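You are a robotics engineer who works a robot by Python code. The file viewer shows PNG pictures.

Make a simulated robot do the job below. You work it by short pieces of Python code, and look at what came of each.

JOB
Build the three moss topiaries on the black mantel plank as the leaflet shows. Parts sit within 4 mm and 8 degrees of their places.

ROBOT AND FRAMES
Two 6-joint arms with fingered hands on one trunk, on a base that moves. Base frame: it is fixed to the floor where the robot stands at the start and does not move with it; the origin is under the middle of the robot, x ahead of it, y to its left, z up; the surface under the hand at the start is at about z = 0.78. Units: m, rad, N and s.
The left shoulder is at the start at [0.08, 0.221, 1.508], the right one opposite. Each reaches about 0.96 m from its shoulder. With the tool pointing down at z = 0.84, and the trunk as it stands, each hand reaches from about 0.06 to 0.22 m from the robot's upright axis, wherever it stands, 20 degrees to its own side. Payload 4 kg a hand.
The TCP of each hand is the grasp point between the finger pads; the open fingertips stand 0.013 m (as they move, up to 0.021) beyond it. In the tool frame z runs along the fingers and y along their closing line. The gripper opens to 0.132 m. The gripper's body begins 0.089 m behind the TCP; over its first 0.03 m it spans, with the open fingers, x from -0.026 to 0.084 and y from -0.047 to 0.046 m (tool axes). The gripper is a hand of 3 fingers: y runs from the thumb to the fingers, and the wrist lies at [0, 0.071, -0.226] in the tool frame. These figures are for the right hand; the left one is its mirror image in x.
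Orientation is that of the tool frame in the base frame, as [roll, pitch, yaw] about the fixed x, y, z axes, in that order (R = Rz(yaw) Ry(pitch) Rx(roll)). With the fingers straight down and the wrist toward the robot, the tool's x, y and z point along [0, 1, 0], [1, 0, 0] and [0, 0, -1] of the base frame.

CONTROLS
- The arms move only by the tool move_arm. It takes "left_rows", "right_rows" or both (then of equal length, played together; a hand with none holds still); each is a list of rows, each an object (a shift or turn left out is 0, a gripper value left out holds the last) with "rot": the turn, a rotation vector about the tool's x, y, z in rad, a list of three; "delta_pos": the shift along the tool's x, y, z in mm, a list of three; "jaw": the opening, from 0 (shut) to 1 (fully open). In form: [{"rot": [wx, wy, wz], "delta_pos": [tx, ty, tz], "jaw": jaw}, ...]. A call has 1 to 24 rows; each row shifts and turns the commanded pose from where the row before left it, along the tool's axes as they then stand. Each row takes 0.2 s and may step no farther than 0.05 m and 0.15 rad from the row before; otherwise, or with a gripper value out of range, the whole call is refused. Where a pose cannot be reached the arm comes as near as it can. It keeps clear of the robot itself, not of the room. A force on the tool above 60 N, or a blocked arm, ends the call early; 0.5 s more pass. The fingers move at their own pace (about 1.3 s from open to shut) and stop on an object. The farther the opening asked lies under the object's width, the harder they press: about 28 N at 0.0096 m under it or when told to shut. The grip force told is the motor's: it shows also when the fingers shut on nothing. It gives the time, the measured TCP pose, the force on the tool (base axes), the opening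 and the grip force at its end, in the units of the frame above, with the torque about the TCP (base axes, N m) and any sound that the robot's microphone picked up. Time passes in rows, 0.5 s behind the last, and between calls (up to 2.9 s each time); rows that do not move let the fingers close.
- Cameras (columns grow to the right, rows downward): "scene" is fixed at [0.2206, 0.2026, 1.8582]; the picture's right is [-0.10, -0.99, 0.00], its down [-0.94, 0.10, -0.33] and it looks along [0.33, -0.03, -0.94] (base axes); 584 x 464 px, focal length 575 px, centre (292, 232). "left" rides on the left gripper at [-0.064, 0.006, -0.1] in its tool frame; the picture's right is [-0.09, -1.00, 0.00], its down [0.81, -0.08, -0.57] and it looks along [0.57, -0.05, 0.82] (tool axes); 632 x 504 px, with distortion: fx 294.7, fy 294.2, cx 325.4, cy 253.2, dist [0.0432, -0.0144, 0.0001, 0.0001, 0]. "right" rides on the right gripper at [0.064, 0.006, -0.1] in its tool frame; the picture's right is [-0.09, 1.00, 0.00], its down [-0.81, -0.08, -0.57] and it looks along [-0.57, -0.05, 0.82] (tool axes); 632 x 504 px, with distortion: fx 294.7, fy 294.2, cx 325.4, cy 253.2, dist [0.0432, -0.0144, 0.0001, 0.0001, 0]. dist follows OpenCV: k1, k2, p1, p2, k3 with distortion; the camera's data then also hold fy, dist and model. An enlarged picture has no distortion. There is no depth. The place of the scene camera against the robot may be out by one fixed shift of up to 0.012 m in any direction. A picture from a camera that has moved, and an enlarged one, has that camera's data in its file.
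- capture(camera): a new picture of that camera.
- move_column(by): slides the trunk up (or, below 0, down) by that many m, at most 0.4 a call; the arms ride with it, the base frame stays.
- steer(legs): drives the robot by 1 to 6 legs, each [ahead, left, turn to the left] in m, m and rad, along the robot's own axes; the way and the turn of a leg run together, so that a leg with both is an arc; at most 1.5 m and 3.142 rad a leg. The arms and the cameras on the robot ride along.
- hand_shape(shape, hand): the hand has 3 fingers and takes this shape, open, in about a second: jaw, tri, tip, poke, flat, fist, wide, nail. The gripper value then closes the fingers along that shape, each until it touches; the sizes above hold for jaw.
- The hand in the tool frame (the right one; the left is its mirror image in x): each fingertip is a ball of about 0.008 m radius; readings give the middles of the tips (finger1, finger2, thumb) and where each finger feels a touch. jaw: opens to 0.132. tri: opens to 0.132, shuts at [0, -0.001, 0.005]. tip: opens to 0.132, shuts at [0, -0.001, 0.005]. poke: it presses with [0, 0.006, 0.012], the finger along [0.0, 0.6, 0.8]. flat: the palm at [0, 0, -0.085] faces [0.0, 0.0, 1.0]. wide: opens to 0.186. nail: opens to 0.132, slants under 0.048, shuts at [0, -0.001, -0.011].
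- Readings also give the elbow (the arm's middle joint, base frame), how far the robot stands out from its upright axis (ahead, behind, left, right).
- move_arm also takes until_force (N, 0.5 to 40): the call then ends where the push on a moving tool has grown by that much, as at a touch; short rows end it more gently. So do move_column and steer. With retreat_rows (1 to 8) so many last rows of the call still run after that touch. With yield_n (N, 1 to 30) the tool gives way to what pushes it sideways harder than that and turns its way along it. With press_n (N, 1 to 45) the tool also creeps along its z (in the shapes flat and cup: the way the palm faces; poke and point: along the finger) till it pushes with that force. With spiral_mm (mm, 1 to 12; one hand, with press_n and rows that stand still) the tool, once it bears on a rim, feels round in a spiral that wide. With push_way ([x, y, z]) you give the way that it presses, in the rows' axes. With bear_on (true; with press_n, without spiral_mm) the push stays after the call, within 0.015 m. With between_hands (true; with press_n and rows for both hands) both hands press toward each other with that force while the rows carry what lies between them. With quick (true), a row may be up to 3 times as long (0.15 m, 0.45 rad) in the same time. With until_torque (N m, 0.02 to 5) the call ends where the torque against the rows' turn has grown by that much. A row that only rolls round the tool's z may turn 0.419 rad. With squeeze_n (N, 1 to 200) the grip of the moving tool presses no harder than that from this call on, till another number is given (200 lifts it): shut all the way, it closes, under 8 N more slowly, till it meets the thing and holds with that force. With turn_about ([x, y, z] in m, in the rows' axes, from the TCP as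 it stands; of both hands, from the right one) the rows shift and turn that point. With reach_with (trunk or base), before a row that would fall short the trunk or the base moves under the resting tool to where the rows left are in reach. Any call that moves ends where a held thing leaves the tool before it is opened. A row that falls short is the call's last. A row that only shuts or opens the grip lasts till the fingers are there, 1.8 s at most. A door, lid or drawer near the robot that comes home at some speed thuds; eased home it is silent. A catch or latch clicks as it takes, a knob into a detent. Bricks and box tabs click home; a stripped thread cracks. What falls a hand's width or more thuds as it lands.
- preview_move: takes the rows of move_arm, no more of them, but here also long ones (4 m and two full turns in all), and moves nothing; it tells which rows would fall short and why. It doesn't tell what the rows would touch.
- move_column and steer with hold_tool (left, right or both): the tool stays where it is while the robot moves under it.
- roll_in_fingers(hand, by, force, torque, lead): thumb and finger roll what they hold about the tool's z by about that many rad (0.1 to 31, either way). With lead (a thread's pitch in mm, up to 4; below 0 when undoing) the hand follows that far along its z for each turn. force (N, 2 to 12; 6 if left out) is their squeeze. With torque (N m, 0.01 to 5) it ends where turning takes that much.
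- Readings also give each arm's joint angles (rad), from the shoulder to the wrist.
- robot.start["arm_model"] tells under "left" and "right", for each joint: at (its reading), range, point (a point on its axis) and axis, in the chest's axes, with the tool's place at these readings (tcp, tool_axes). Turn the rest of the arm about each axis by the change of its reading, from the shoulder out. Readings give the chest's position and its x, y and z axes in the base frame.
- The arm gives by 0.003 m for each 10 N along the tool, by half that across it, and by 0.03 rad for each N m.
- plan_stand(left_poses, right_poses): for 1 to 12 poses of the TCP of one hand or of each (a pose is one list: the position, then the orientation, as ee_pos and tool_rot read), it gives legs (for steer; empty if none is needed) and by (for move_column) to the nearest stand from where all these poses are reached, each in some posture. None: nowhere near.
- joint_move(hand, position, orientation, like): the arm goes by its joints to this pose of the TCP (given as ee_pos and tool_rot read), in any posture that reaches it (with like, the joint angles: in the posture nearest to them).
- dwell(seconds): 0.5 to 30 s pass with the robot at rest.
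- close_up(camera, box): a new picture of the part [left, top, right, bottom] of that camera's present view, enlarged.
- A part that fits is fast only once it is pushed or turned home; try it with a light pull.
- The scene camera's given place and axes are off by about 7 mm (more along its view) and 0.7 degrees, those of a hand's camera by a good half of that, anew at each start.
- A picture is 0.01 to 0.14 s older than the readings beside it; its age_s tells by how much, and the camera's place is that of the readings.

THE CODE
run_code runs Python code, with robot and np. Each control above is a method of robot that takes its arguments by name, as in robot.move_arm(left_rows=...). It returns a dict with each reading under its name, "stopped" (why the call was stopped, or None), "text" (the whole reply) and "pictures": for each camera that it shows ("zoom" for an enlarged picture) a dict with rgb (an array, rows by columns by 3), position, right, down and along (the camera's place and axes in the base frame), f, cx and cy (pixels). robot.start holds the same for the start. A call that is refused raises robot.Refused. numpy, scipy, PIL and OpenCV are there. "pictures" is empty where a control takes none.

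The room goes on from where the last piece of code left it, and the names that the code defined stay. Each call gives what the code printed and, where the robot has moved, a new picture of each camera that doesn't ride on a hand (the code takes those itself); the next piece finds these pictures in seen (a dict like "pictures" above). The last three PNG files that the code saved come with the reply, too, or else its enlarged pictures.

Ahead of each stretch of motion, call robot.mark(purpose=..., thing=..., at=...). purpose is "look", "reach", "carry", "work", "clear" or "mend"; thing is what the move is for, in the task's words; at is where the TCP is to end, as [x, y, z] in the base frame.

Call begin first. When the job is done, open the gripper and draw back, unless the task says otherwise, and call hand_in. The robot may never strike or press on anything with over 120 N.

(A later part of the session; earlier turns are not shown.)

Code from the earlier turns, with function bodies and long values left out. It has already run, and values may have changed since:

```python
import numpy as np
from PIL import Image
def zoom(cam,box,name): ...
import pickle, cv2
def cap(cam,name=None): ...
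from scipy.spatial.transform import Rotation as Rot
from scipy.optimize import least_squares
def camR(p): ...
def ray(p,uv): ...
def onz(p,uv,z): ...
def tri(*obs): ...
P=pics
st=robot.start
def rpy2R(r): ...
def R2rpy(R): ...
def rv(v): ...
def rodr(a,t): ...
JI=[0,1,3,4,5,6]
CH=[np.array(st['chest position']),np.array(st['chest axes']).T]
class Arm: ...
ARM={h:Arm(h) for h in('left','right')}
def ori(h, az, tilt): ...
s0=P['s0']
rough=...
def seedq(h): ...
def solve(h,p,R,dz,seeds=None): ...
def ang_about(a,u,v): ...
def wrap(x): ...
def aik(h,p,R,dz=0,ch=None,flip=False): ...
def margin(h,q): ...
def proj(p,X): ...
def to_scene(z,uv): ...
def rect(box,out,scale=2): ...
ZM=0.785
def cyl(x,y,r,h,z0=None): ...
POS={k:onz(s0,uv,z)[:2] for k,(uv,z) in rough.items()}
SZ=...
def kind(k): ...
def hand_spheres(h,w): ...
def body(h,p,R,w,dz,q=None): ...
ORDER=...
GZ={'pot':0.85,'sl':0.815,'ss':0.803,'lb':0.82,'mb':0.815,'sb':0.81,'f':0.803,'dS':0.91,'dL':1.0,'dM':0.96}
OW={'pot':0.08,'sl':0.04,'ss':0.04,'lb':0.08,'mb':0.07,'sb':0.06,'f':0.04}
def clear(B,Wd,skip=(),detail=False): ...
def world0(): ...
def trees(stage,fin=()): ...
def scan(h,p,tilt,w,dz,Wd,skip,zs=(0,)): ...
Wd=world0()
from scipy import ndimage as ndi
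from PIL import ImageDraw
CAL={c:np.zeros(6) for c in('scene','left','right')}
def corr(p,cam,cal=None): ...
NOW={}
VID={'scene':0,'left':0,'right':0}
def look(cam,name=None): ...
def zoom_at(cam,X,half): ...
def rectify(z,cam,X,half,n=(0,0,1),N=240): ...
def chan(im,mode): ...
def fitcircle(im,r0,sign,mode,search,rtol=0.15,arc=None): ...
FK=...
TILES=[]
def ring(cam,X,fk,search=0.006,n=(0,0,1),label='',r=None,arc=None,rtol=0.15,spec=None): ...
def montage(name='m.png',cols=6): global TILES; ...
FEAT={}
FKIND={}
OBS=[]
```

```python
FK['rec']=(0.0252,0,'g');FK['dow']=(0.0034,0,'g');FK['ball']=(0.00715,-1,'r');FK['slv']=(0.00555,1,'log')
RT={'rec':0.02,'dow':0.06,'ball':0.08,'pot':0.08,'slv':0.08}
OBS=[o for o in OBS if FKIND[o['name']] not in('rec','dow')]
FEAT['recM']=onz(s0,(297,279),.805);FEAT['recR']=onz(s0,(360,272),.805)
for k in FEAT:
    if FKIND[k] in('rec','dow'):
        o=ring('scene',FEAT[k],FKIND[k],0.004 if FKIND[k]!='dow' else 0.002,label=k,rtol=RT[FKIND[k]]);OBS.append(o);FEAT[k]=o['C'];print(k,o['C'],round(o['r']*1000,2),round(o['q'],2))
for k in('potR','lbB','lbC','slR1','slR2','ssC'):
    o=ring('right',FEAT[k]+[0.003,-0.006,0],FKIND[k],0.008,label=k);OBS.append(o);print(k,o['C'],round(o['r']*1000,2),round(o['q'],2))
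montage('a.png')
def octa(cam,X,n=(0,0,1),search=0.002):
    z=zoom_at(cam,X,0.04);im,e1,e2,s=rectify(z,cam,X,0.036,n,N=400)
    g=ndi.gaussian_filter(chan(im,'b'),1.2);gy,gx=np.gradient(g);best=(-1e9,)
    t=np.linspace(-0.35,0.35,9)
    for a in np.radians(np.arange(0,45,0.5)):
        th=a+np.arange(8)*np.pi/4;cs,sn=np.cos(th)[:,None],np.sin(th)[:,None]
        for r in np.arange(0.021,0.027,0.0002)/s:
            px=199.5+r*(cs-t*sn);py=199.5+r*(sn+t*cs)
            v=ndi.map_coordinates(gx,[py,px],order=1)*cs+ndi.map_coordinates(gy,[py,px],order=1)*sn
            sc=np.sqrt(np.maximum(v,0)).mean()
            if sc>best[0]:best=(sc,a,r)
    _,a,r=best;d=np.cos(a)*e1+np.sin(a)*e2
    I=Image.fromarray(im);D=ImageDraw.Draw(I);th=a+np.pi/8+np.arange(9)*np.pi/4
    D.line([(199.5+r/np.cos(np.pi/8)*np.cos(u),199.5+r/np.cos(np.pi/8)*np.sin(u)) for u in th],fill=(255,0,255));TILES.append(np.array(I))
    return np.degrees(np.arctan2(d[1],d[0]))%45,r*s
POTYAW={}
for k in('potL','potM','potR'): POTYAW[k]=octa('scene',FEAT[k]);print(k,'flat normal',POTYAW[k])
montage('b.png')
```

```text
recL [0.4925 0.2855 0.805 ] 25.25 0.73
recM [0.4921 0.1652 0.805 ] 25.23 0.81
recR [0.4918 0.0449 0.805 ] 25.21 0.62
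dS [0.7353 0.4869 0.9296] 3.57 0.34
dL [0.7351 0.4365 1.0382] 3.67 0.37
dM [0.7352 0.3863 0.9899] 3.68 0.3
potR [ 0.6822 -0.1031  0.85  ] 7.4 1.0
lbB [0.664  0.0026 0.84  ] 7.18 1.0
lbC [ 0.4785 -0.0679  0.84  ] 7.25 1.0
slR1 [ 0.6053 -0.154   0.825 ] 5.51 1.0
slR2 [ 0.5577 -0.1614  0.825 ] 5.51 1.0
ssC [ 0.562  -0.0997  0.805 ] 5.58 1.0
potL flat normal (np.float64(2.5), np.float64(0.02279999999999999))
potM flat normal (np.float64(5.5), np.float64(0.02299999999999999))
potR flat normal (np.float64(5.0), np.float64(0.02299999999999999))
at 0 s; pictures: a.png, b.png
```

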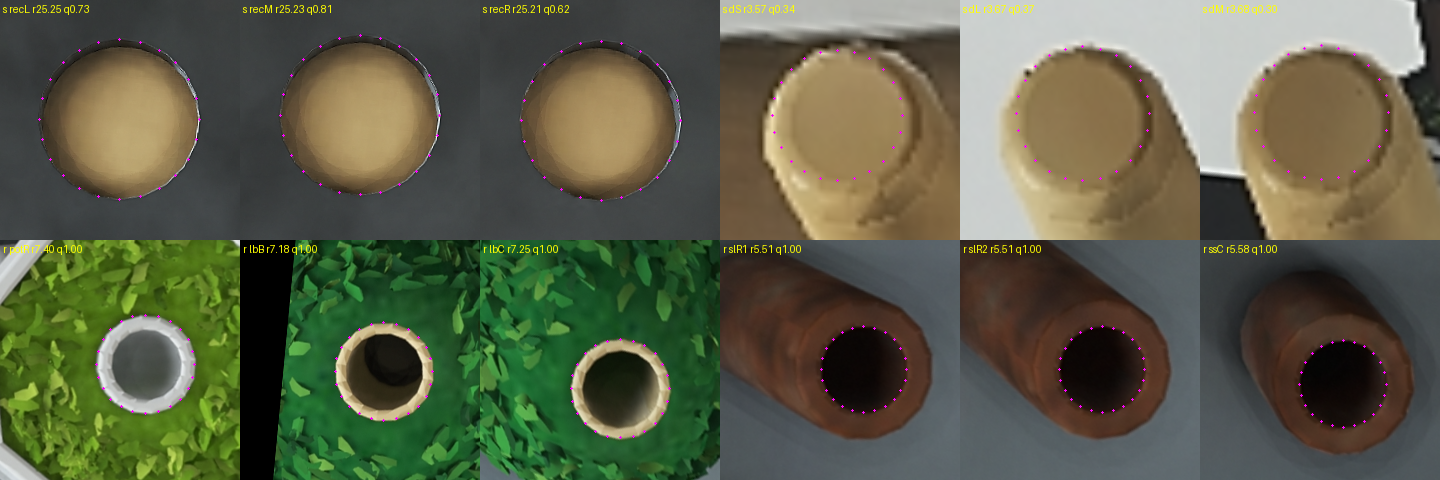

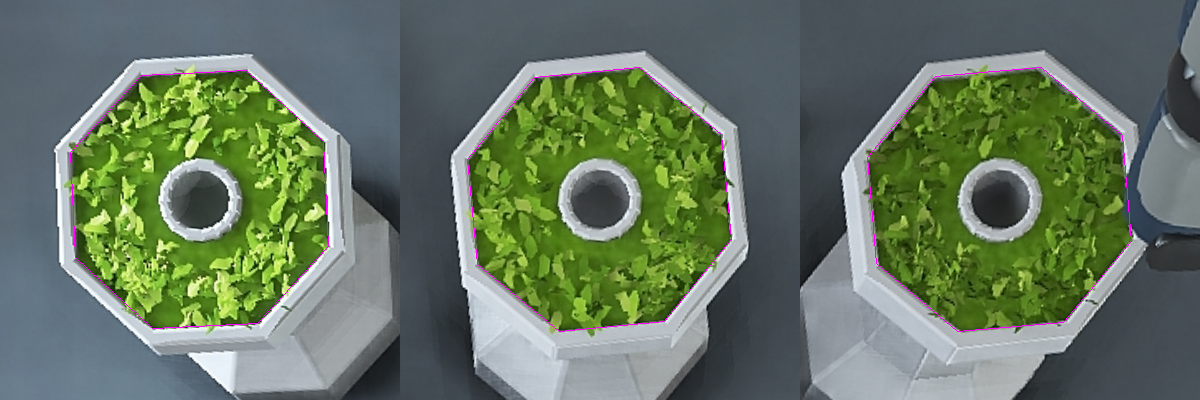

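```python
ST=dict(st);LOG=[]
def upd(r):
    global ST
    ST=r;LOG.append({k:v for k,v in r.items() if k!='pictures'})
    for c in VID:VID[c]+=1
    return r
def pose(h): return np.array(ST[h+'_ee_pos']),rpy2R(ST[h+'_tool_rot'])
def azt(h,R):
    xc=R[:,0]*(1 if h=='right' else -1)
    az=np.degrees(np.arctan2(xc[1],xc[0]))%360;return az,np.degrees(-np.arcsin(xc[2]))
def DZ(): return ST['chest position'][2]-1.5079
def W_(p,az=None,tilt=None,v=0.045,r=0.03,jaw=None): return dict(p=np.array(p,float),az=az,tilt=tilt,v=v,r=r,jaw=jaw)
def dense(h,wps,start=None):
    p0,R0=start or pose(h);az,ti=azt(h,R0);res=Rot.from_matrix(ori(h,az,ti).T@R0).as_rotvec()
    V=[np.r_[p0,az,ti,res]]
    for w in wps:
        a=V[-1][3] if w['az'] is None else V[-1][3]+(w['az']-V[-1][3]+180)%360-180
        V.append(np.r_[w['p'],a,V[-1][4] if w['tilt'] is None else w['tilt'],w.get('res',V[-1][5:] if w['az'] is None else np.zeros(3))])
    S=[];seg=[];cur=V[0]
    for i in range(1,len(V)):
        if i<len(V)-1:
            la=np.linalg.norm(V[i][:3]-V[i-1][:3])+1e-9;lb=np.linalg.norm(V[i+1][:3]-V[i][:3])+1e-9;r=wps[i-1]['r']
            A=V[i]+(V[i-1]-V[i])*min(r/la,0.5 if i>1 else 0.9);B=V[i]+(V[i+1]-V[i])*min(r/lb,0.5 if i<len(V)-2 else 0.9)
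        else: A=V[i]
        for t in np.linspace(0,1,30,endpoint=False):S.append(cur+(A-cur)*t);seg.append(i-1)
        if i<len(V)-1:
            for t in np.linspace(0,1,20,endpoint=False):S.append((1-t)**2*A+2*t*(1-t)*V[i]+t*t*B);seg.append(i-1 if t<.5 else i)
            cur=B
    S.append(V[-1]);seg.append(len(V)-2);S=np.array(S)
    dp=np.linalg.norm(np.diff(S[:,:3],axis=0),axis=1);da=np.radians(np.hypot(np.diff(S[:,3]),np.diff(S[:,4])))+np.linalg.norm(np.diff(S[:,5:],axis=0),axis=1)
    v=np.array([wps[s]['v'] for s in seg[1:]]);T=np.r_[0,np.cumsum(np.maximum(dp/v,da/0.14)+1e-9)]
    return S,T,np.array(seg)
def nrows(T): return int(np.ceil(T[-1]+(1.5 if T[-1]>2 else 0.5)))
def sample(h,wps,N=None,start=None):
    S,T,seg=dense(h,wps,start);N=N or nrows(T)
    w=np.ones(N)
    if T[-1]>2: w[0]=0.55;w[-2]=0.7;w[-1]=0.3
    elif N>1: w[-1]=0.55
    u=np.cumsum(w)/w.sum()*T[-1];out=[];done=set()
    for x in u:
        s=np.array([np.interp(x,T,S[:,j]) for j in range(8)]);g=seg[min(np.searchsorted(T,x),len(seg)-1)];jaw=None
        for i in range(g+1):
            if i not in done and wps[i]['jaw'] is not None: jaw=wps[i]['jaw']
            done.add(i)
        out.append((s[:3],ori(h,s[3],s[4])@rv(s[5:]),jaw))
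    return out
def torows(h,seq,start=None):
    p,R=start or pose(h);rows=[]
    for P_,R_,jaw in seq:
        row={'delta_pos':[round(float(x),3) for x in R.T@(P_-p)*1000],'rot':[round(float(x),5) for x in Rot.from_matrix(R.T@R_).as_rotvec()]}
        if jaw is not None: row['jaw']=float(np.clip(jaw/0.132,0,1))
        rows.append(row);p,R=P_,R_
    return rows
WORLD=world0();HELD={'left':None,'right':None}
def check(h,seq,skip=(),dz=None,w=None):
    dz=DZ() if dz is None else dz;w=ST[h+'_grip_width'] if w is None else w;mm=(9,);cc=(9,);qp=None;jump=0
    o='left' if h=='right' else 'right';Bo,_=body(o,*pose(o),ST[o+'_grip_width'],DZ(),np.array(ST[o+'_joint angles'])[JI]);oo=9
    for i,(p,R,jaw) in enumerate(seq):
        if jaw is not None:w=jaw
        B,q=body(h,p,R,w,dz);m=margin(h,q)
        if m<mm[0]:mm=(round(float(m),2),i)
        if q is None:continue
        if qp is not None:jump=max(jump,np.abs(q-qp).max())
        qp=q
        if HELD[h] is not None: B=np.r_[B,np.c_[p+HELD[h][:,:3]@R.T,HELD[h][:,3]]]
        c=clear(B,WORLD,skip,True)
        if c[0]<cc[0]:cc=c+(i,)
        oo=min(oo,(np.linalg.norm(B[:,None,:3]-Bo[None,:,:3],axis=2)-B[:,None,3]-Bo[None,:,3]).min())
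    print('  %s: %d rows, joint margin %s, max dq %.2f, clearance %s, other arm %.3f'%(h,len(seq),mm,jump,cc,oo))
    return mm[0],cc[0],oo
def show(h):
    p,R=pose(h);az,t=azt(h,R)
    print('  %s p'%h,p,'az %.1f tilt %.1f side %.1f'%(az,t,np.degrees(np.arcsin(R[2,1]))),'F',ST[h+'_ft_force'],'w',ST[h+'_grip_width'],'gf',ST[h+'_grip_force'],'dz %.3f'%DZ())
def go(left=None,right=None,skip=(),dry=False,minc=-0.002,**kw):
    Wp={h:w for h,w in(('left',left),('right',right)) if w}
    N=max(nrows(dense(h,w)[1]) for h,w in Wp.items())
    seqs={h:sample(h,w,N) for h,w in Wp.items()};rows={h:torows(h,s) for h,s in seqs.items()}
    cs=[check(h,s,skip) for h,s in seqs.items()]
    if dry:
        print('  preview:',robot.preview_move(**{h+'_rows':r[:24] for h,r in rows.items()})['text'][:600]);return
    assert min(c[1] for c in cs)>minc and min(c[2] for c in cs)>0.005,'too close'
    n=int(np.ceil(N/np.ceil(N/24)))
    for i in range(0,N,n):
        r=upd(robot.move_arm(**{h+'_rows':x[i:i+n] for h,x in rows.items()},**kw))
        if r['stopped']:print('  STOPPED:',r['stopped']);break
    for h in Wp:
        show(h);p,R=pose(h);print('    err mm',(p-seqs[h][-1][0])*1000,'rot',Rot.from_matrix(R@seqs[h][-1][1].T).as_rotvec())
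    extra=[l for l in r['text'].split('\n') if any(s in l.lower() for s in('sound','short','thud','click','hear'))]
    if extra:print(extra)
    return r
L1=[W_([0.44,0.60,1.02],205,0,jaw=0.085)];R1=[W_([0.62,-0.12,0.985],165,0,jaw=0.085)]
for h,w,w2 in(('left',L1,[W_([0.502,0.468,0.93],137.5,0)]),('right',R1,[W_([0.681,-0.10,0.93],230,0)])):
    p,R=pose(h);s=sample(h,w+w2,start=(p-[0,0,0.05],R));check(h,s,dz=-0.05)
    print([round(float(margin(h,aik(h,a,b,-0.05))),2) for a,b,_ in s])
```

```text
left: 19 rows, joint margin (-0.06, 1), max dq 0.23, clearance (0.0658, 'potL', 2, 18), other arm 0.324
[-0.04, -0.06, -0.04, -0.01, 0.03, 0.07, 0.12, 0.17, 0.22, 0.29, 0.35, 0.42, 0.48, 0.55, 0.5, 0.41, 0.32, 0.25, 0.22]
  right: 19 rows, joint margin (-0.27, 4), max dq 0.19, clearance (0.0648, 'potR', 1, 18), other arm 0.363
[-0.08, -0.18, -0.23, -0.26, -0.27, -0.26, -0.23, -0.19, -0.13, -0.06, 0.02, 0.1, 0.2, 0.3, 0.4, 0.5, 0.6, 0.67, 0.7]
at 0 s; pictures: none, as the robot has not moved
```

```python
def Wr(p,az,tilt,rx=0,**k):
    w=W_(p,az,tilt,**k);w['res']=np.array([np.radians(rx),0,0]);return w
for h,opts,w2 in(('left',[Wr([0.47,0.63,1.00],205,10,rx) for rx in(-10,0,10)],[W_([0.502,0.468,0.93],137.5,0)]),
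                 ('right',[Wr([0.66,-0.11,0.97],160,t,rx) for rx in(-12,0,12) for t in(10,20)],[W_([0.681,-0.10,0.93],230,0)])):
  for w in opts:
    p,R=pose(h);s=sample(h,[w]+w2,start=(p-[0,0,0.05],R))
    print(h,w['tilt'],w['res'],[round(float(margin(h,aik(h,a,b,-0.05))),2) for a,b,_ in s])
```

```text
left 10 [-0.1745  0.      0.    ] [-0.03, -0.03, -0.0, 0.04, 0.08, 0.14, 0.19, 0.25, 0.31, 0.37, 0.41, 0.45, 0.49, 0.52, 0.56, 0.54, 0.46, 0.38, 0.3, 0.24, 0.22]
left 10 [0. 0. 0.] [-0.03, -0.03, 0.01, 0.06, 0.12, 0.18, 0.25, 0.33, 0.4, 0.46, 0.5, 0.55, 0.59, 0.61, 0.51, 0.42, 0.32, 0.25, 0.22]
left 10 [0.1745 0.     0.    ] [-0.02, -0.03, -0.0, 0.03, 0.08, 0.14, 0.21, 0.28, 0.35, 0.43, 0.5, 0.55, 0.59, 0.63, 0.67, 0.6, 0.51, 0.41, 0.31, 0.24, 0.22]
right 10 [-0.2094  0.      0.    ] [-0.05, -0.14, -0.18, -0.19, -0.19, -0.18, -0.15, -0.11, -0.06, 0.0, 0.07, 0.13, 0.2, 0.26, 0.32, 0.38, 0.45, 0.51, 0.57, 0.63, 0.68, 0.7]
right 20 [-0.2094  0.      0.    ] [-1.0, -0.13, -0.17, -0.19, -0.19, -0.17, -0.14, -0.09, -0.03, 0.04, 0.11, 0.18, 0.25, 0.31, 0.37, 0.43, 0.48, 0.53, 0.59, 0.64, 0.68, 0.7]
right 10 [0. 0. 0.] [-1.0, -1.0, -0.11, -0.15, -0.16, -0.15, -0.12, -0.08, -0.03, 0.04, 0.1, 0.18, 0.25, 0.33, 0.4, 0.48, 0.55, 0.63, 0.68, 0.7]
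right 20 [0. 0. 0.] [-1.0, -1.0, -0.11, -0.16, -0.17, -0.15, -0.12, -0.07, -0.01, 0.06, 0.14, 0.22, 0.3, 0.37, 0.44, 0.51, 0.57, 0.64, 0.68, 0.7]
right 10 [0.2094 0.     0.    ] [-1.0, -1.0, -1.0, -1.0, -1.0, -1.0, -1.0, -0.06, -0.06, -0.03, 0.02, 0.08, 0.15, 0.23, 0.3, 0.38, 0.45, 0.52, 0.58, 0.64, 0.68, 0.7]
right 20 [0.2094 0.     0.    ] [-1.0, -1.0, -1.0, -1.0, -1.0, -1.0, -0.09, -0.1, -0.08, -0.03, 0.03, 0.1, 0.18, 0.26, 0.34, 0.41, 0.48, 0.54, 0.6, 0.65, 0.68, 0.7]
at 0 s; pictures: none, as the robot has not moved
```

```python
for rx in(-15,-22):
  for x in (0.68,0.70):
    ws=[Wr([x,-0.085,0.985],105,0,rx,r=0.01),Wr([0.675,-0.11,0.97],165,15,-8),W_([0.681,-0.10,0.93],230,0)]
    p,R=pose('right');s=sample('right',ws,start=(p-[0,0,0.05],R))
    print(rx,x,[round(float(margin('right',aik('right',a,b,-0.05))),2) for a,b,_ in s])
```

```text
-15 0.68 [-0.13, -0.18, -0.19, -0.18, -0.17, -0.15, -0.12, -0.09, -0.05, -0.01, 0.05, 0.1, 0.16, 0.22, 0.28, 0.34, 0.4, 0.46, 0.52, 0.58, 0.64, 0.68, 0.7]
-15 0.7 [-0.09, -0.13, -0.13, -0.12, -0.11, -0.1, -0.08, -0.06, -0.03, 0.01, 0.05, 0.11, 0.16, 0.22, 0.28, 0.34, 0.4, 0.46, 0.52, 0.58, 0.64, 0.68, 0.7]
-22 0.68 [-0.14, -0.18, -0.19, -0.17, -0.15, -0.13, -0.11, -0.09, -0.06, -0.03, 0.01, 0.06, 0.11, 0.16, 0.22, 0.28, 0.34, 0.4, 0.46, 0.52, 0.58, 0.64, 0.68, 0.7]
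-22 0.7 [-0.11, -0.15, -0.15, -0.12, -0.1, -0.08, -0.08, -0.07, -0.05, -0.03, 0.0, 0.04, 0.08, 0.13, 0.18, 0.24, 0.29, 0.35, 0.41, 0.47, 0.52, 0.58, 0.64, 0.68, 0.7]
at 0 s; pictures: none, as the robot has not moved
```

```python
def jpath(h,p,R,dz,q0=None,start=None,N=None,jaw=None):
    A=ARM[h];q0=np.array(ST[h+'_joint angles'])[JI] if q0 is None else q0;ch=CH[0]+[0,0,dz]
    q1=aik(h,p,R,dz);p0,R0=start or pose(h);f0=A.fk(q0,ch);ep=p0-f0[0];er=Rot.from_matrix(f0[1].T@R0).as_rotvec()
    ts=np.linspace(0,1,100);F=[]
    def at(t):
        f=A.fk(q0+(q1-q0)*t,ch);return f[0]+ep*(1-t),f[1]@rv(er*(1-t))
    F=[at(t) for t in ts]
    T=np.r_[0,np.cumsum([max(np.linalg.norm(b[0]-a[0])/0.045,np.linalg.norm(Rot.from_matrix(a[1].T@b[1]).as_rotvec())/0.14) for a,b in zip(F,F[1:])])]
    N=N or nrows(T);w=np.ones(N);w[0]=0.55;w[-2]=0.7;w[-1]=0.3
    return [at(np.interp(x,T,ts))+(jaw if i==0 else None,) for i,x in enumerate(np.cumsum(w)/w.sum()*T[-1])]
for h,p,az in(('left',[0.502,0.468,0.93],137.5),('right',[0.681,-0.10,0.93],230)):
    p0,R0=pose(h);s=jpath(h,np.array(p),ori(h,az,0),-0.05,start=(p0-[0,0,0.05],R0));check(h,s,dz=-0.05)
    for a,b,_ in s[::2]:print(a,np.round(azt(h,b),0),round(np.degrees(np.arcsin(b[2,1]))))
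```

```text
left: 19 rows, joint margin (0.03, 0), max dq 0.10, clearance (0.0686, 'potL', 1, 15), other arm 0.324
[0.4603 0.7648 1.0821] [266.  -1.] 1
[0.4926 0.7321 1.0476] [251.  -3.] 6
[0.5161 0.6952 1.0172] [236.  -4.] 11
[0.5309 0.6561 0.9907] [221.  -3.] 14
[0.5376 0.6167 0.9681] [205.  -1.] 15
[0.5373 0.5786 0.9496] [190.   1.] 15
[0.5314 0.5429 0.9359] [175.   2.] 12
[0.5215 0.5103 0.928 ] [159.   3.] 8
[0.5089 0.4812 0.9272] [145.   1.] 3
[0.502  0.4679 0.9299] [137.   0.] 0
  right: 21 rows, joint margin (-1.0, 0), max dq 0.12, clearance (0.0399, 'potR', 2, 12), other arm 0.363
[ 0.6853 -0.0702  0.9893] [93. -1.] 2
[ 0.7047 -0.0564  0.9736] [107.  -5.] 9
[ 0.7172 -0.0444  0.9621] [121.  -6.] 16
[ 0.7229 -0.0353  0.9533] [136.  -4.] 21
[ 0.7226 -0.0303  0.9458] [151.  -1.] 24
[ 0.7176 -0.0304  0.9391] [165.   3.] 24
[ 0.7097 -0.0363  0.9331] [180.   6.] 22
[ 0.7006 -0.0481  0.9283] [195.   7.] 17
[ 0.6916 -0.0655  0.9259] [210.   7.] 10
[ 0.684  -0.0876  0.9273] [224.   3.] 3
[ 0.6809 -0.1001  0.9299] [230.   0.] 0
at 0 s; pictures: none, as the robot has not moved
```

```python
def play(seqs,**kw):
    rows={h:torows(h,s) for h,s in seqs.items()}
    r=upd(robot.move_arm(**{h+'_rows':x for h,x in rows.items()},**kw))
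    if r['stopped']:print('  STOPPED:',r['stopped'])
    for h in seqs:
        show(h);p,R=pose(h);print('    err mm',(p-seqs[h][-1][0])*1000,'rot',Rot.from_matrix(R@seqs[h][-1][1].T).as_rotvec())
    return r
robot.mark(purpose='reach',thing='outer two pots',at=[0.502,0.468,0.93])
r=upd(robot.move_column(by=-0.05));show('left');show('right')
SQ={h:jpath(h,np.array(p),ori(h,az,0),DZ(),N=22,jaw=0.085) for h,p,az in(('left',[0.502,0.468,0.94],137.5),('right',[0.681,-0.10,0.94],230))}
print(robot.preview_move(**{h+'_rows':torows(h,s) for h,s in SQ.items()})['text'])
```

```text
left p [0.4501 0.7724 1.0924] az 270.0 tilt -0.1 side -0.1 F [0.4, 0.7, -0.3] w 0.1322 gf 0.1 dz -0.050
  right p [ 0.6788 -0.0734  0.9951] az 90.0 tilt 0.2 side -0.2 F [0.7, -0.8, -0.2] w 0.1318 gf 0.1 dz -0.050
every row is in reach
left fingertips at the last pose, as now bent (base frame): [[0.441, 0.419, 0.936], [0.459, 0.403, 0.936], [0.551, 0.521, 0.937]]
right fingertips at the last pose, as now bent (base frame): [[0.612, -0.064, 0.935], [0.628, -0.046, 0.935], [0.734, -0.151, 0.936]]
at 1 s; pictures: scene
```

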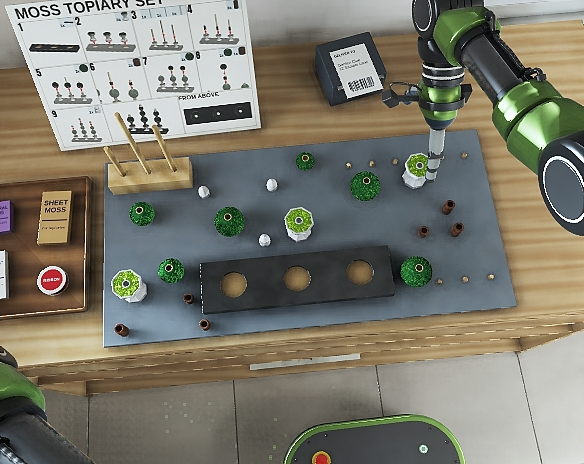

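```python
def visible(cam,X,h=None):
    p=corr(NOW[cam],cam);X=np.array(X);c=(X-p['position'])@camR(p)
    if c[2]<0.03 or abs(c[0]/c[2])>1.1 or abs(c[1]/c[2])>0.9:return False
    uv=proj(p,X)[0];H,Wi=p['rgb'].shape[:2]
    return 12<uv[0]<Wi-12 and 12<uv[1]<H-12
def survey(cam,names,search=0.005,off=(0,0,0),minel=25):
    out=[]
    for k in names:
        X=FEAT[k]+off
        if not visible(cam,X):continue
        d=NOW[cam]['position']-X
        if np.degrees(np.arcsin(d[2]/np.linalg.norm(d)))<minel:continue
        o=ring(cam,X,FKIND[k],search,label=k,rtol=RT[FKIND[k]])
        if o is not None: out.append(o);print(' ',cam,k,o['C'],'d',(o['C']-FEAT[k])[:2]*1000,'r %.2f q %.2f'%(o['r']*1000,o['q']))
    return out
look('right');ob=survey('right',['potR','lbC','slR1','slR2','ssC'],0.006,(0,-0.009,0));OBS+=[o for o in ob if o['q']>0.7];TILES=[]
play({h:s[:14] for h,s in SQ.items()})
look('left','l1');look('right','r1')
```

```text
right potR [ 0.6826 -0.102   0.85  ] d [ 2.6443 -8.7965] r 7.41 q 0.99
  right lbC [ 0.4788 -0.067   0.84  ] d [-1.0156 -8.1158] r 7.25 q 1.00
  right slR1 [ 0.6059 -0.1528  0.825 ] d [ 2.3036 -7.8972] r 5.51 q 1.00
  right slR2 [ 0.5584 -0.1602  0.825 ] d [ 2.3638 -7.6973] r 5.51 q 1.00
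  right ssC [ 0.5624 -0.0987  0.805 ] d [ 0.2397 -8.113 ] r 5.59 q 1.00
  left p [0.5314 0.5563 0.9484] az 182.2 tilt 2.1 side 13.6 F [-0.3, -0.1, -0.3] w 0.0846 gf 0.1 dz -0.050
    err mm [-4.0272 -3.3839 -0.3961] rot [ 0.0006 -0.0033  0.0018]
  right p [ 0.7039 -0.0381  0.9396] az 182.8 tilt 6.2 side 21.2 F [0.5, -0.6, 0.5] w 0.0865 gf 0.1 dz -0.050
    err mm [-5.0078 -1.4954  0.5001] rot [ 0.0019 -0.0012 -0.0017]
at 5 s; pictures: scene, l1.png, r1.png
```

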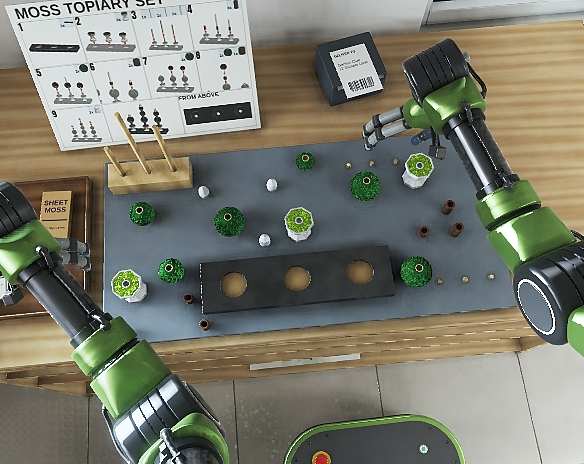

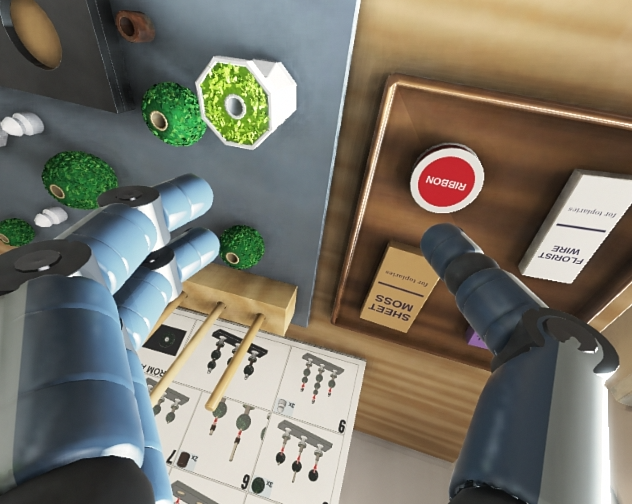

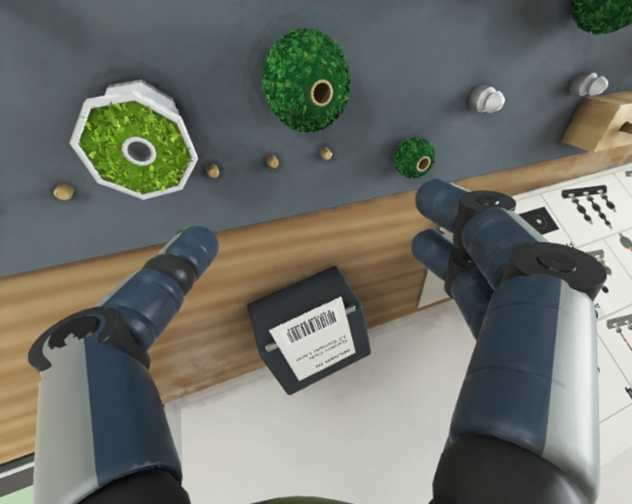

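```python
prev=LOG[-2]
for h in('left','right'):
    p0,R0=np.array(prev[h+'_ee_pos']),rpy2R(prev[h+'_tool_rot']);rows=torows(h,SQ[h][:14],(p0,R0))
    for f in(0,0.5,1):
        p,R=p0.copy(),R0.copy()
        for r_ in rows:
            p=p+R@rv(np.array(r_['rot'])*f)@np.array(r_['delta_pos'])/1000;R=R@rv(r_['rot'])
        print(h,f,(pose(h)[0]-p)*1000)
    print(ST[h+'_fingertips'],ST[h+'_joint angles'],aik(h,*pose(h),DZ()))
print(ST['text'])
obL=survey('left',['potL','mbA','mbB','lbA','ssA','recL'],0.008,(0,-0.005,0));obR=survey('right',['potR','lbB','sb'],0.008,(0,-0.005,0));montage('a.png')
```

```text
left 0 [-4.0287 -3.3839 -0.3955]
left 0.5 [ 6.2124  1.5271 -2.2525]
left 1 [16.7282  5.8324 -4.0508]
[[-0.0121, 0.0488, 0.0049], [0.0114, 0.0505, 0.0055], [-0.0006, -0.0509, 0.0042]] [0.623, 0.466, 0.0, 1.351, -0.36, -1.522, -2.183] [ 0.6247  0.4659  1.3445 -0.3608 -1.5219 -2.1849]
right 0 [-5.0081 -1.4943  0.5001]
right 0.5 [-4.2052 -3.3687 -1.1599]
right 1 [-3.2704 -5.167  -2.8497]
[[0.0119, 0.05, 0.0058], [-0.012, 0.0503, 0.0067], [-0.0004, -0.0502, 0.0049]] [-0.267, 0.716, 0.0, 0.895, -0.34, -1.574, -1.34] [-0.2675  0.7176  0.8894 -0.3421 -1.5775 -1.3419]
clock: 5.5
left_ee_pos: [0.5314, 0.5563, 0.9484]
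left_tool_rot: [2.904, -0.036, 0.038]
left_ft_force: [-0.3, -0.1, -0.3]
left_torque: [0.0, 0.02, 0.0]
left_grip_width: 0.0846
left_grip_force: 0.1
left_shape: jaw
left_fingertips: [[-0.0121, 0.0488, 0.0049], [0.0114, 0.0505, 0.0055], [-0.0006, -0.0509, 0.0042]]
left_joint angles: [0.623, 0.466, 0.0, 1.351, -0.36, -1.522, -2.183]
left_elbow: [0.2441, 0.3373, 1.139]
right_ee_pos: [0.7039, -0.0381, 0.9396]
right_tool_rot: [2.769, 0.109, -3.093]
right_ft_force: [0.5, -0.6, 0.5]
right_torque: [-0.03, 0.02, 0.0]
right_grip_width: 0.0865
right_grip_force: 0.1
right_shape: jaw
right_fingertips: [[0.0119, 0.05, 0.0058], [-0.012, 0.0503, 0.0067], [-0.0004, -0.0502, 0.0049]]
right_joint angles: [-0.267, 0.716, 0.0, 0.895, -0.34, -1.574, -1.34]
right_elbow: [0.3445, -0.1461, 1.1988]
left joints allow a turn about the tool's z of: [0.698, -1.047]
right joints allow a turn about the tool's z of: [0.698, -1.571]
trunk travel left (down, up): [-0.711, 0.129]
robot x, y, heading: [-0.0037, 0.0004, 0.002]
stands out: [0.736, 0.29, 0.641, 0.307]
chest position: [0.0059, 0.0018, 1.4577]
chest axes: [[1.0, 0.0, -0.0031], [0.0, 1.0, -0.0013], [0.0031, 0.0013, 1.0]]
  left potL [0.4964 0.4626 0.85  ] d [ -5.2876 -11.3371] r 8.04 q 0.30
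  left mbA [0.5251 0.4034 0.828 ] d [-4.9337  2.908 ] r 7.31 q 0.36
  left mbB [0.6567 0.4507 0.828 ] d [ 5.378  -2.7777] r 7.17 q 0.41
  left lbA [0.6196 0.2787 0.84  ] d [ 4.2664 -5.5842] r 6.84 q 0.31
  left recL [0.501 0.279 0.805] d [ 8.5381 -6.4769] r 24.31 q 0.32
  right potR [ 0.6893 -0.1063  0.85  ] d [  9.3866 -13.1538] r 7.34 q 1.00
  right lbB [ 0.6725 -0.0009  0.84  ] d [  9.667  -13.0126] r 7.10 q 1.00
  right sb [0.7398 0.122  0.82  ] d [ 6.7669 -1.1361] r 6.28 q 0.30
at 5 s; pictures: a.png
```

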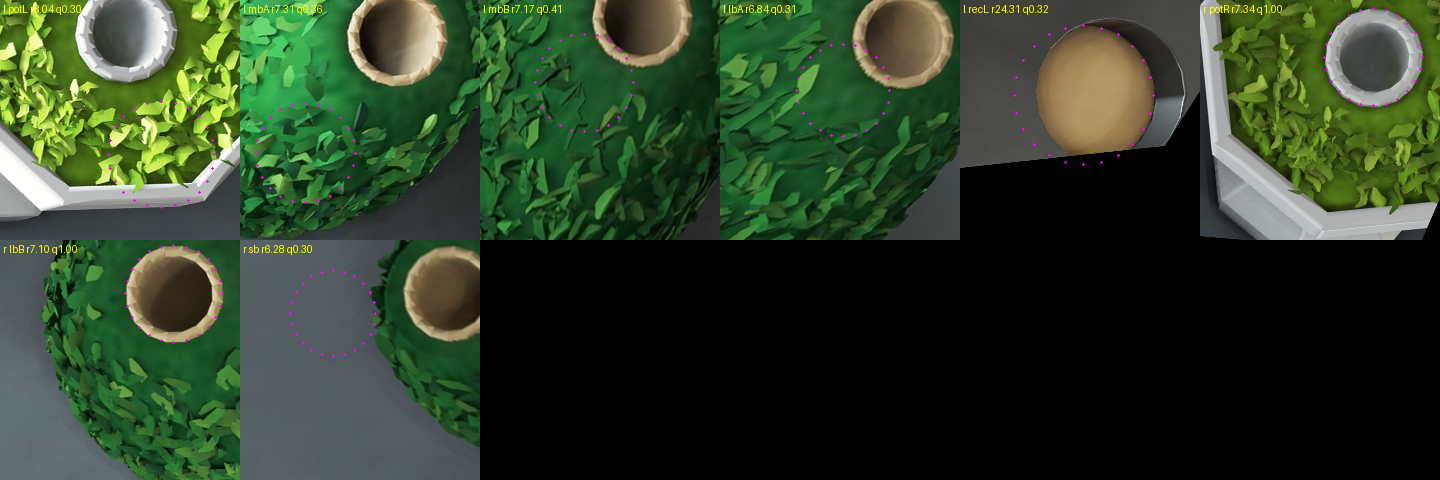

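```python
obL=survey('left',['potL','mbA','mbB','lbA','ssA'],0.008,(0.011,-0.012,0));obR=survey('right',['potR','lbB','sb'],0.008,(0.010,-0.014,0));montage('a.png')
```

```text
left potL [0.5148 0.468  0.85  ] d [13.1216 -5.9191] r 7.53 q 0.87
  left mbA [0.5423 0.3901 0.828 ] d [ 12.2741 -10.475 ] r 7.26 q 0.97
  left mbB [0.6664 0.4423 0.828 ] d [ 15.0821 -11.1714] r 7.20 q 0.88
  left lbA [0.6273 0.2699 0.84  ] d [ 11.874  -14.2987] r 7.28 q 1.00
  left ssA [0.4867 0.3613 0.805 ] d [10.8409 -9.4785] r 5.67 q 0.99
  right potR [ 0.6893 -0.1063  0.85  ] d [  9.3897 -13.1581] r 7.32 q 1.00
  right lbB [ 0.6725 -0.0009  0.84  ] d [  9.6663 -13.0507] r 7.10 q 1.00
  right sb [0.7428 0.1047 0.82  ] d [  9.7534 -18.4574] r 6.94 q 1.00
at 5 s; pictures: a.png
```

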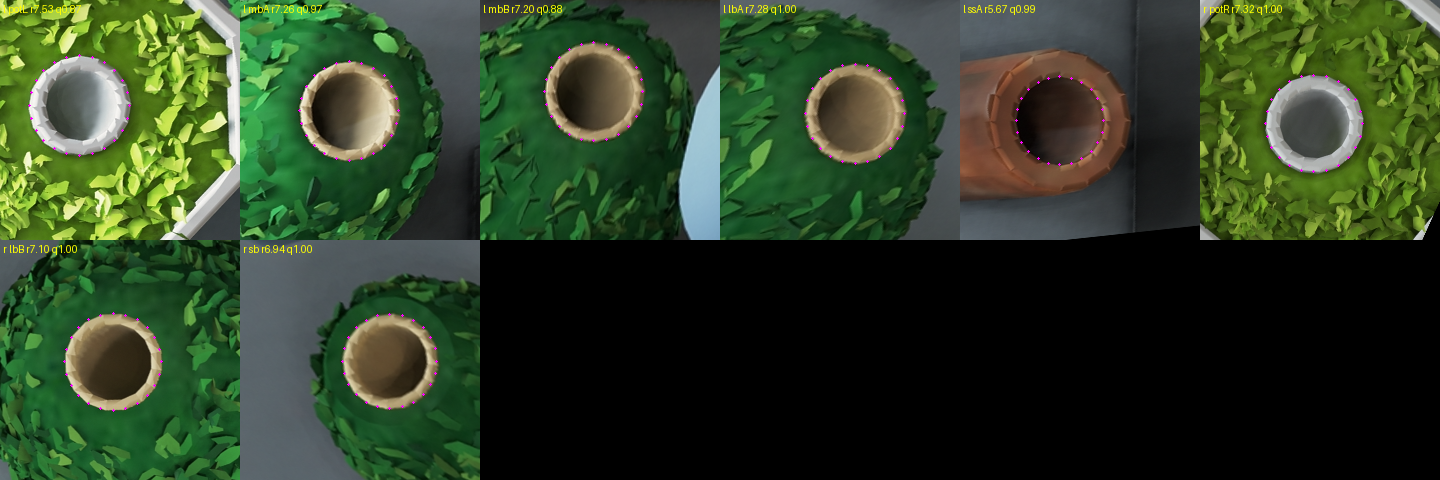

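```python
OBS+=[o for o in obL+obR if o['q']>0.7]
ZG={k:(kind(k) or('rec' if k.startswith('rec') else k)) for k in FEAT}
RAD={'ball':0.00715,'pot':0.00745,'slv':0.00555,'rec':0.0252,'dow':0.0036}
VIEW={};EXTRA=[]
def bundle(verbose=True,sv=0.0004):
    names=sorted({o['name'] for o in OBS});zg=sorted({ZG[k] for k in names});views=sorted({o['vid'] for o in OBS if o['cam']!='scene'});rk=sorted({FKIND[k] for k in names});cams=['scene','left','right']
    z0={g:np.mean([FEAT[k][2] for k in names if ZG[k]==g]) for g in zg}
    x0=np.r_[np.concatenate([CAL[c] for c in cams]),np.concatenate([FEAT[k][:2] for k in names]),[z0[g] for g in zg],[RAD[k] for k in rk],np.concatenate([VIEW.get(v,np.zeros(6)) for v in views])]
    i1=18;i2=i1+2*len(names);i3=i2+len(zg);i4=i3+len(rk)
    ci=np.array([cams.index(o['cam']) for o in OBS]);ni=np.array([names.index(o['name']) for o in OBS]);zi=np.array([zg.index(ZG[o['name']]) for o in OBS]);ri=np.array([rk.index(FKIND[o['name']]) for o in OBS])
    vi=np.array([views.index(o['vid']) if o['cam']!='scene' else len(views) for o in OBS])
    Rs=np.array([o['R'] for o in OBS]);ps=np.array([o['pos'] for o in OBS]);ds=np.array([o['dir'] for o in OBS]);an=np.array([o['ang'] for o in OBS])
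    sg=np.array([{'dow':0.0004,'rec':0.0003}.get(FKIND[o['name']],0.00015) for o in OBS]);sr=np.array([{'dow':0.2,'rec':0.01}.get(FKIND[o['name']],0.012) for o in OBS])
    def res(x,full=False):
        cal=x[:18].reshape(3,6);V=np.r_[x[i4:].reshape(-1,6),np.zeros((1,6))]
        X=np.c_[x[i1:i2].reshape(-1,2)[ni],x[i2:i3][zi]]
        pc=ps+np.einsum('nij,nj->ni',Rs,cal[ci,3:])+V[vi,3:];Rc=Rot.from_rotvec(V[vi,:3]).as_matrix()@Rs@Rot.from_rotvec(cal[ci,:3]).as_matrix()
        c=np.einsum('nji,nj->ni',Rc,X-pc);D=np.linalg.norm(c,axis=1);e=c-ds*D[:,None];er=an*D/x[i3:i4][ri]-1
        if full:return e,er
        f=e/sg[:,None];f=f/np.sqrt(np.sqrt(1+(f**2).sum(1)/9))[:,None];g=er/sr;g=g/np.sqrt(np.sqrt(1+g*g/4))
        pri=np.r_[cal[0]/[.009,.009,.009,.008,.008,.01],cal[1]/[.005,.005,.005,.0025,.0025,.004],cal[2]/[.005,.005,.005,.0025,.0025,.004]]
        ex=[fn(cal,dict(zip(zg,x[i2:i3]))) for fn in EXTRA]
        return np.concatenate([f.ravel(),g,pri,(V[:-1]/[.0012,.0012,.0012,sv,sv,sv]).ravel(),(x[i2:i3]-[z0[g] for g in zg])/0.02]+ex)
    s=least_squares(res,x0,x_scale=0.001,method='lm');x=s.x;cov=np.linalg.inv(s.jac.T@s.jac);sd=np.sqrt(np.diag(cov))
    for i,c in enumerate(cams):
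        CAL[c]=x[6*i:6*i+6]
        if verbose:print(c,'rot mrad',np.round(CAL[c][:3]*1000,1),'shift mm',np.round(CAL[c][3:]*1000,2),'sd',np.round(sd[6*i:6*i+6]*1000,1))
    for j,k in enumerate(names):FEAT[k]=np.r_[x[i1+2*j:i1+2*j+2],x[i2+zg.index(ZG[k])]]
    for j,k in enumerate(rk):RAD[k]=x[i3+j]
    for j,v in enumerate(views):VIEW[v]=x[i4+6*j:i4+6*j+6]
    e,er=res(x,True)
    if verbose:
        print('z',{g:(round(float(x[i2+j]),4),round(float(sd[i2+j]*1000),1)) for j,g in enumerate(zg)});print('rad',{k:round(float(v)*1000,2) for k,v in RAD.items()})
        print('rms mm %.2f'%(np.sqrt((e**2).sum(1).mean())*1000),'worst',[(OBS[i]['vid'],OBS[i]['name'],round(float(np.linalg.norm(e[i])*1000),2)) for i in np.argsort(-np.linalg.norm(e,axis=1))[:4]],'rad rms %.3f'%np.median(np.abs(er)))
        print('view shifts',{v:np.round(VIEW[v][3:]*1000,1).tolist() for v in views[-30:] if v[1]>=VID['left']-8})
bundle()
for k in FEAT:print(k,FEAT[k])
```

```text
scene rot mrad [ 1.7 -2.4 10.5] shift mm [ 8.91 -8.53  0.67] sd [3.6 2.7 2.6 3.2 4.2 4. ]
left rot mrad [-2.2  2.9 -3.7] shift mm [ 1.06 -0.51  0.56] sd [2.6 3.1 2.7 2.2 1.7 2.1]
right rot mrad [-1.6  4.7  7.1] shift mm [ 3.89 -1.09 -2.2 ] sd [2.4 2.9 3.  0.8 1.6 1.6]
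z {'dL': (1.0383, 19.9), 'dM': (0.99, 19.9), 'dS': (0.9294, 19.9), 'lb': (0.8424, 2.0), 'mb': (0.8302, 2.0), 'pot': (0.8484, 2.0), 'rec': (0.805, 20.0), 'sb': (0.8185, 2.1), 'sl': (0.8237, 2.0), 'ss': (0.8068, 2.0)}
rad {'ball': 7.14, 'pot': 7.5, 'slv': 5.55, 'rec': 25.29, 'dow': 3.66}
rms mm 0.03 worst [(('right', 0), 'lbC', 0.08), (('scene', 0), 'lbC', 0.07), (('scene', 0), 'ssC', 0.05), (('scene', 0), 'lbB', 0.05)] rad rms 0.002
view shifts {('left', 2): [-0.0, 0.0, -0.0], ('right', 0): [0.0, 0.3, -0.1], ('right', 1): [0.0, -0.3, 0.0], ('right', 2): [-0.1, 0.0, 0.1]}
potL [0.5155 0.4688 0.8484]
potM [0.6016 0.1436 0.8484]
potR [ 0.6883 -0.1024  0.8484]
recL [0.5038 0.2794 0.805 ]
recM [0.5022 0.1588 0.805 ]
recR [0.5006 0.0382 0.805 ]
slL [0.4403 0.4894 0.8237]
ssA [0.4876 0.3648 0.8068]
ssB [0.4345 0.338  0.8068]
mbA [0.5421 0.394  0.8302]
mbB [0.6643 0.4461 0.8302]
lbA [0.6262 0.2766 0.8424]
sb [0.7442 0.1142 0.8185]
lbB [0.6707 0.0041 0.8424]
lbC [ 0.4868 -0.0651  0.8424]
slR1 [ 0.611  -0.1532  0.8237]
slR2 [ 0.5632 -0.1603  0.8237]
ssC [ 0.5691 -0.0974  0.8068]
dS [0.7502 0.4792 0.9294]
dL [0.7493 0.4279 1.0383]
dM [0.7487 0.3776 0.99  ]
at 5 s; pictures: none, as the robot has not moved
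```

```python
def syncworld():
    for k in list(WORLD):
        kd=kind(k)
        if k in FEAT:POS[k]=FEAT[k][:2].copy()
        if kd in('lb','mb','sb'): WORLD[k]=[('sph',(*POS[k],ZM+SZ[kd][1]/2),SZ[kd][0])]
        elif kd: WORLD[k]=cyl(*POS[k],*SZ[kd])
        elif k in('dS','dL','dM'): WORLD[k]=cyl(*POS[k],0.005,FEAT[k][2]-ZM)
    for k in('recL','recM','recR'):POS[k]=FEAT[k][:2].copy()
    c=FEAT['recM'];WORLD['plank']=[('box',(c[0]-0.049,c[1]-0.181,ZM),(c[0]+0.049,c[1]+0.181,0.806))]
    c=FEAT['dL'];WORLD['block']=[('box',(c[0]-0.026,c[1]-0.081,ZM),(c[0]+0.026,c[1]+0.081,0.822))]
sc=corr(s0,'scene')
for k in('fA','fB','fC'):POS[k]=onz(sc,*rough[k])[:2]
syncworld()
robot.mark(purpose='reach',thing='outer two pots',at=[0.5155,0.4688,0.91])
go(left=[W_([*FEAT['potL'][:2],0.91],137,0)],right=[W_([*FEAT['potR'][:2],0.91],229.5,0)])
look('left','l1');look('right','r1')
obL=survey('left',list(FEAT),0.004);obR=survey('right',list(FEAT),0.004);montage('a.png')
```

```text
left: 11 rows, joint margin (0.23, 10), max dq 0.06, clearance (0.0472, 'potL', 2, 10), other arm 0.311
  right: 11 rows, joint margin (0.44, 0), max dq 0.08, clearance (0.0472, 'potR', 2, 7), other arm 0.323
  left p [0.5169 0.47   0.9112] az 137.1 tilt 0.1 side 0.3 F [-0.7, -0.3, -0.2] w 0.0846 gf 0.0 dz -0.050
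    err mm [1.4288 1.1699 1.2   ] rot [-0.0048  0.0031  0.0015]
  right p [ 0.6883 -0.1049  0.9097] az 229.6 tilt -0.0 side -0.0 F [-0.6, -0.5, -0.4] w 0.0865 gf 0.2 dz -0.050
    err mm [-0.0274 -2.4548 -0.3   ] rot [-0.0003 -0.0003  0.0017]
  left potL [0.5135 0.4703 0.8484] d [-1.9688  1.4853] r 7.48 q 0.92
  left recL [0.5076 0.2841 0.805 ] d [3.7302 4.7564] r 25.29 q 0.23
  left recM [0.4976 0.1622 0.805 ] d [-4.6717  3.4585] r 25.27 q 0.36
  left slL [0.4386 0.4911 0.8237] d [-1.6879  1.6488] r 5.29 q 0.50
  left ssA [0.4907 0.3631 0.8068] d [ 3.1183 -1.7193] r 5.84 q 0.27
  left ssB [0.4329 0.3396 0.8068] d [-1.649  1.556] r 5.60 q 0.97
  left mbA [0.5402 0.3958 0.8302] d [-1.8835  1.7257] r 7.12 q 0.97
  left mbB [0.662  0.448  0.8302] d [-2.2812  1.9021] r 7.12 q 0.97
  left lbA [0.6244 0.2789 0.8424] d [-1.8329  2.2673] r 7.15 q 1.00
  right potR [ 0.6877 -0.1042  0.8484] d [-0.6083 -1.725 ] r 7.45 q 0.98
  right sb [0.7427 0.1104 0.8185] d [-1.4359 -3.7397] r 7.08 q 0.89
  right lbB [0.6727 0.0004 0.8424] d [ 1.9864 -3.6714] r 7.63 q 0.22
at 9 s; pictures: scene, l1.png, r1.png, a.png
```

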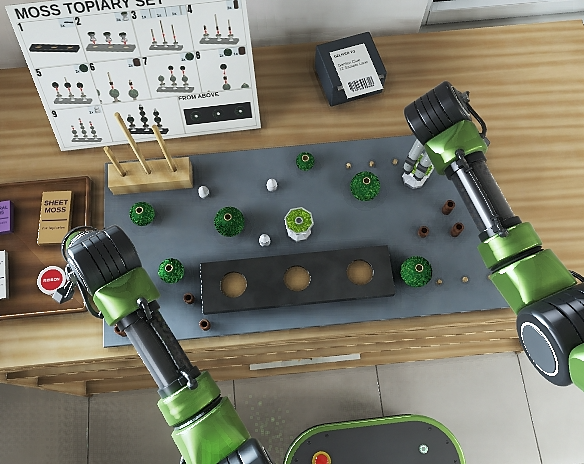

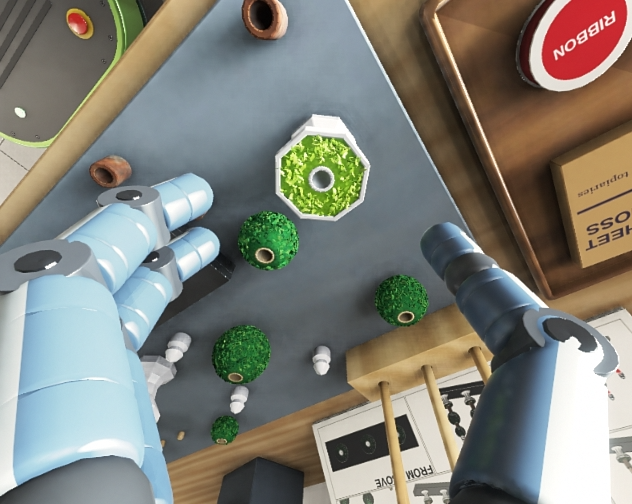

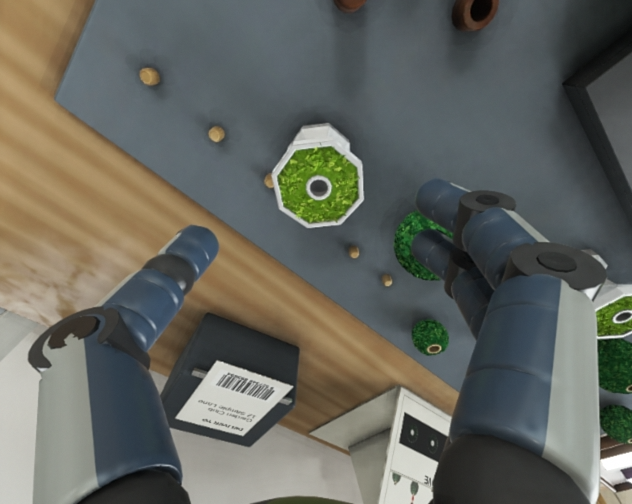

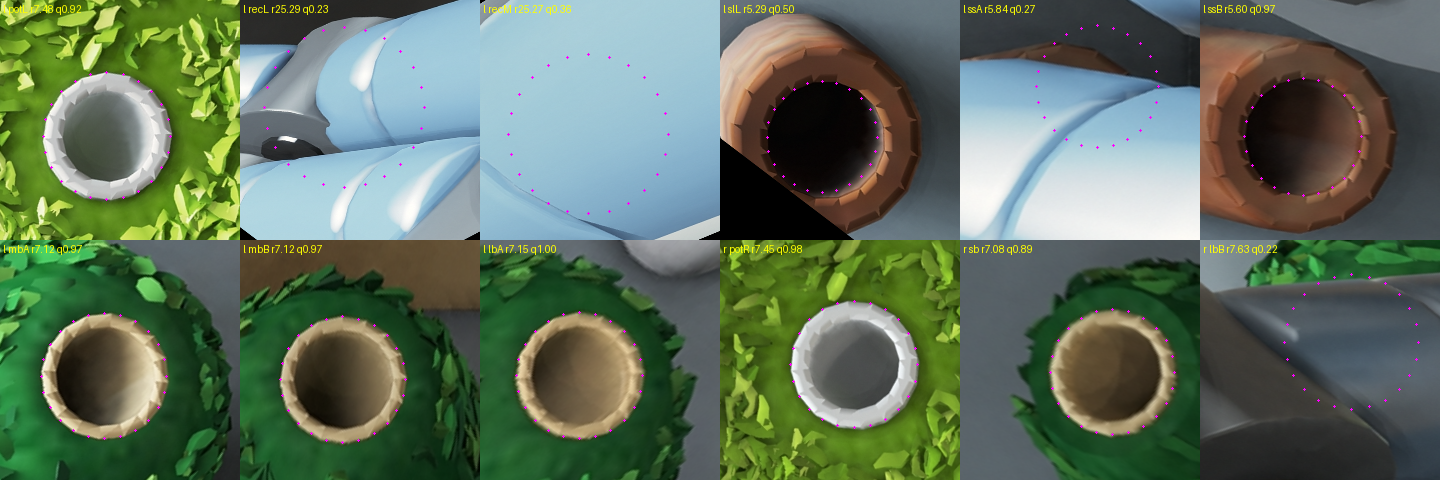

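```python
OBS+=[o for o in obL+obR if o['q']>0.7]
bundle()
for k in('potL','potR','potM','recL','recR'):print(k,FEAT[k])
def tipsW(h):
    p,R=pose(h);return p+np.array(ST[h+'_fingertips'])@R.T
def overlay_tips(h):
    for X in tipsW(h):
        z=zoom_at(h,X,0.014);c=corr(z,h);n=c['position']-X
        im,e1,e2,s=rectify(z,h,X,0.013,n,N=300);I=Image.fromarray(im);d=ImageDraw.Draw(I)
        for t in np.linspace(0,2*np.pi,36,endpoint=False):
            u,v=149.5+0.008/s*np.cos(t),149.5+0.008/s*np.sin(t);d.ellipse([u-1,v-1,u+1,v+1],fill=(255,0,255))
        TILES.append(np.array(I))
overlay_tips('left');overlay_tips('right');montage('a.png',3)
print(ST['left_fingertips'],ST['right_fingertips'])
print(octa('left',FEAT['potL']),octa('right',FEAT['potR']));montage('b.png')
```

```text
scene rot mrad [ 2.1 -0.9 12.4] shift mm [ 6.7  -8.33 -5.2 ] sd [3.2 2.3 1.3 2.7 3.6 2.1]
left rot mrad [-2.2  1.8 -1.1] shift mm [ 3.08  1.23 -0.54] sd [1.8 2.1 1.6 0.8 0.9 1.4]
right rot mrad [-3.8  3.3  9. ] shift mm [ 4.09 -0.15 -3.75] sd [1.9 2.6 1.9 0.7 0.8 1.1]
z {'dL': (1.0384, 19.9), 'dM': (0.9901, 19.9), 'dS': (0.9292, 19.9), 'lb': (0.843, 1.3), 'mb': (0.8308, 1.3), 'pot': (0.8491, 1.3), 'rec': (0.805, 20.0), 'sb': (0.8188, 1.3), 'sl': (0.8243, 1.3), 'ss': (0.8073, 1.3)}
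rad {'ball': 7.18, 'pot': 7.53, 'slv': 5.58, 'rec': 25.42, 'dow': 3.68}
rms mm 0.03 worst [(('right', 0), 'lbC', 0.07), (('left', 2), 'lbA', 0.07), (('right', 3), 'sb', 0.06), (('scene', 0), 'lbC', 0.06)] rad rms 0.002
view shifts {('left', 2): [-0.2, 0.1, 0.1], ('left', 3): [0.1, -0.1, -0.1], ('right', 0): [0.1, 0.3, -0.0], ('right', 1): [0.0, -0.3, -0.0], ('right', 2): [-0.1, -0.0, -0.2], ('right', 3): [0.0, 0.1, 0.2]}
potL [0.5158 0.471  0.8491]
potR [ 0.6883 -0.1034  0.8491]
potM [0.6017 0.1441 0.8491]
recL [0.5039 0.2808 0.805 ]
recR [0.5001 0.0383 0.805 ]
[[-0.0121, 0.0488, 0.0049], [0.0114, 0.0505, 0.0055], [-0.0006, -0.0509, 0.0042]] [[0.0119, 0.05, 0.0058], [-0.012, 0.0503, 0.0067], [-0.0004, -0.0502, 0.0049]]
(np.float64(1.5), np.float64(0.023199999999999988)) (np.float64(4.5), np.float64(0.023199999999999988))
at 9 s; pictures: a.png, b.png
```

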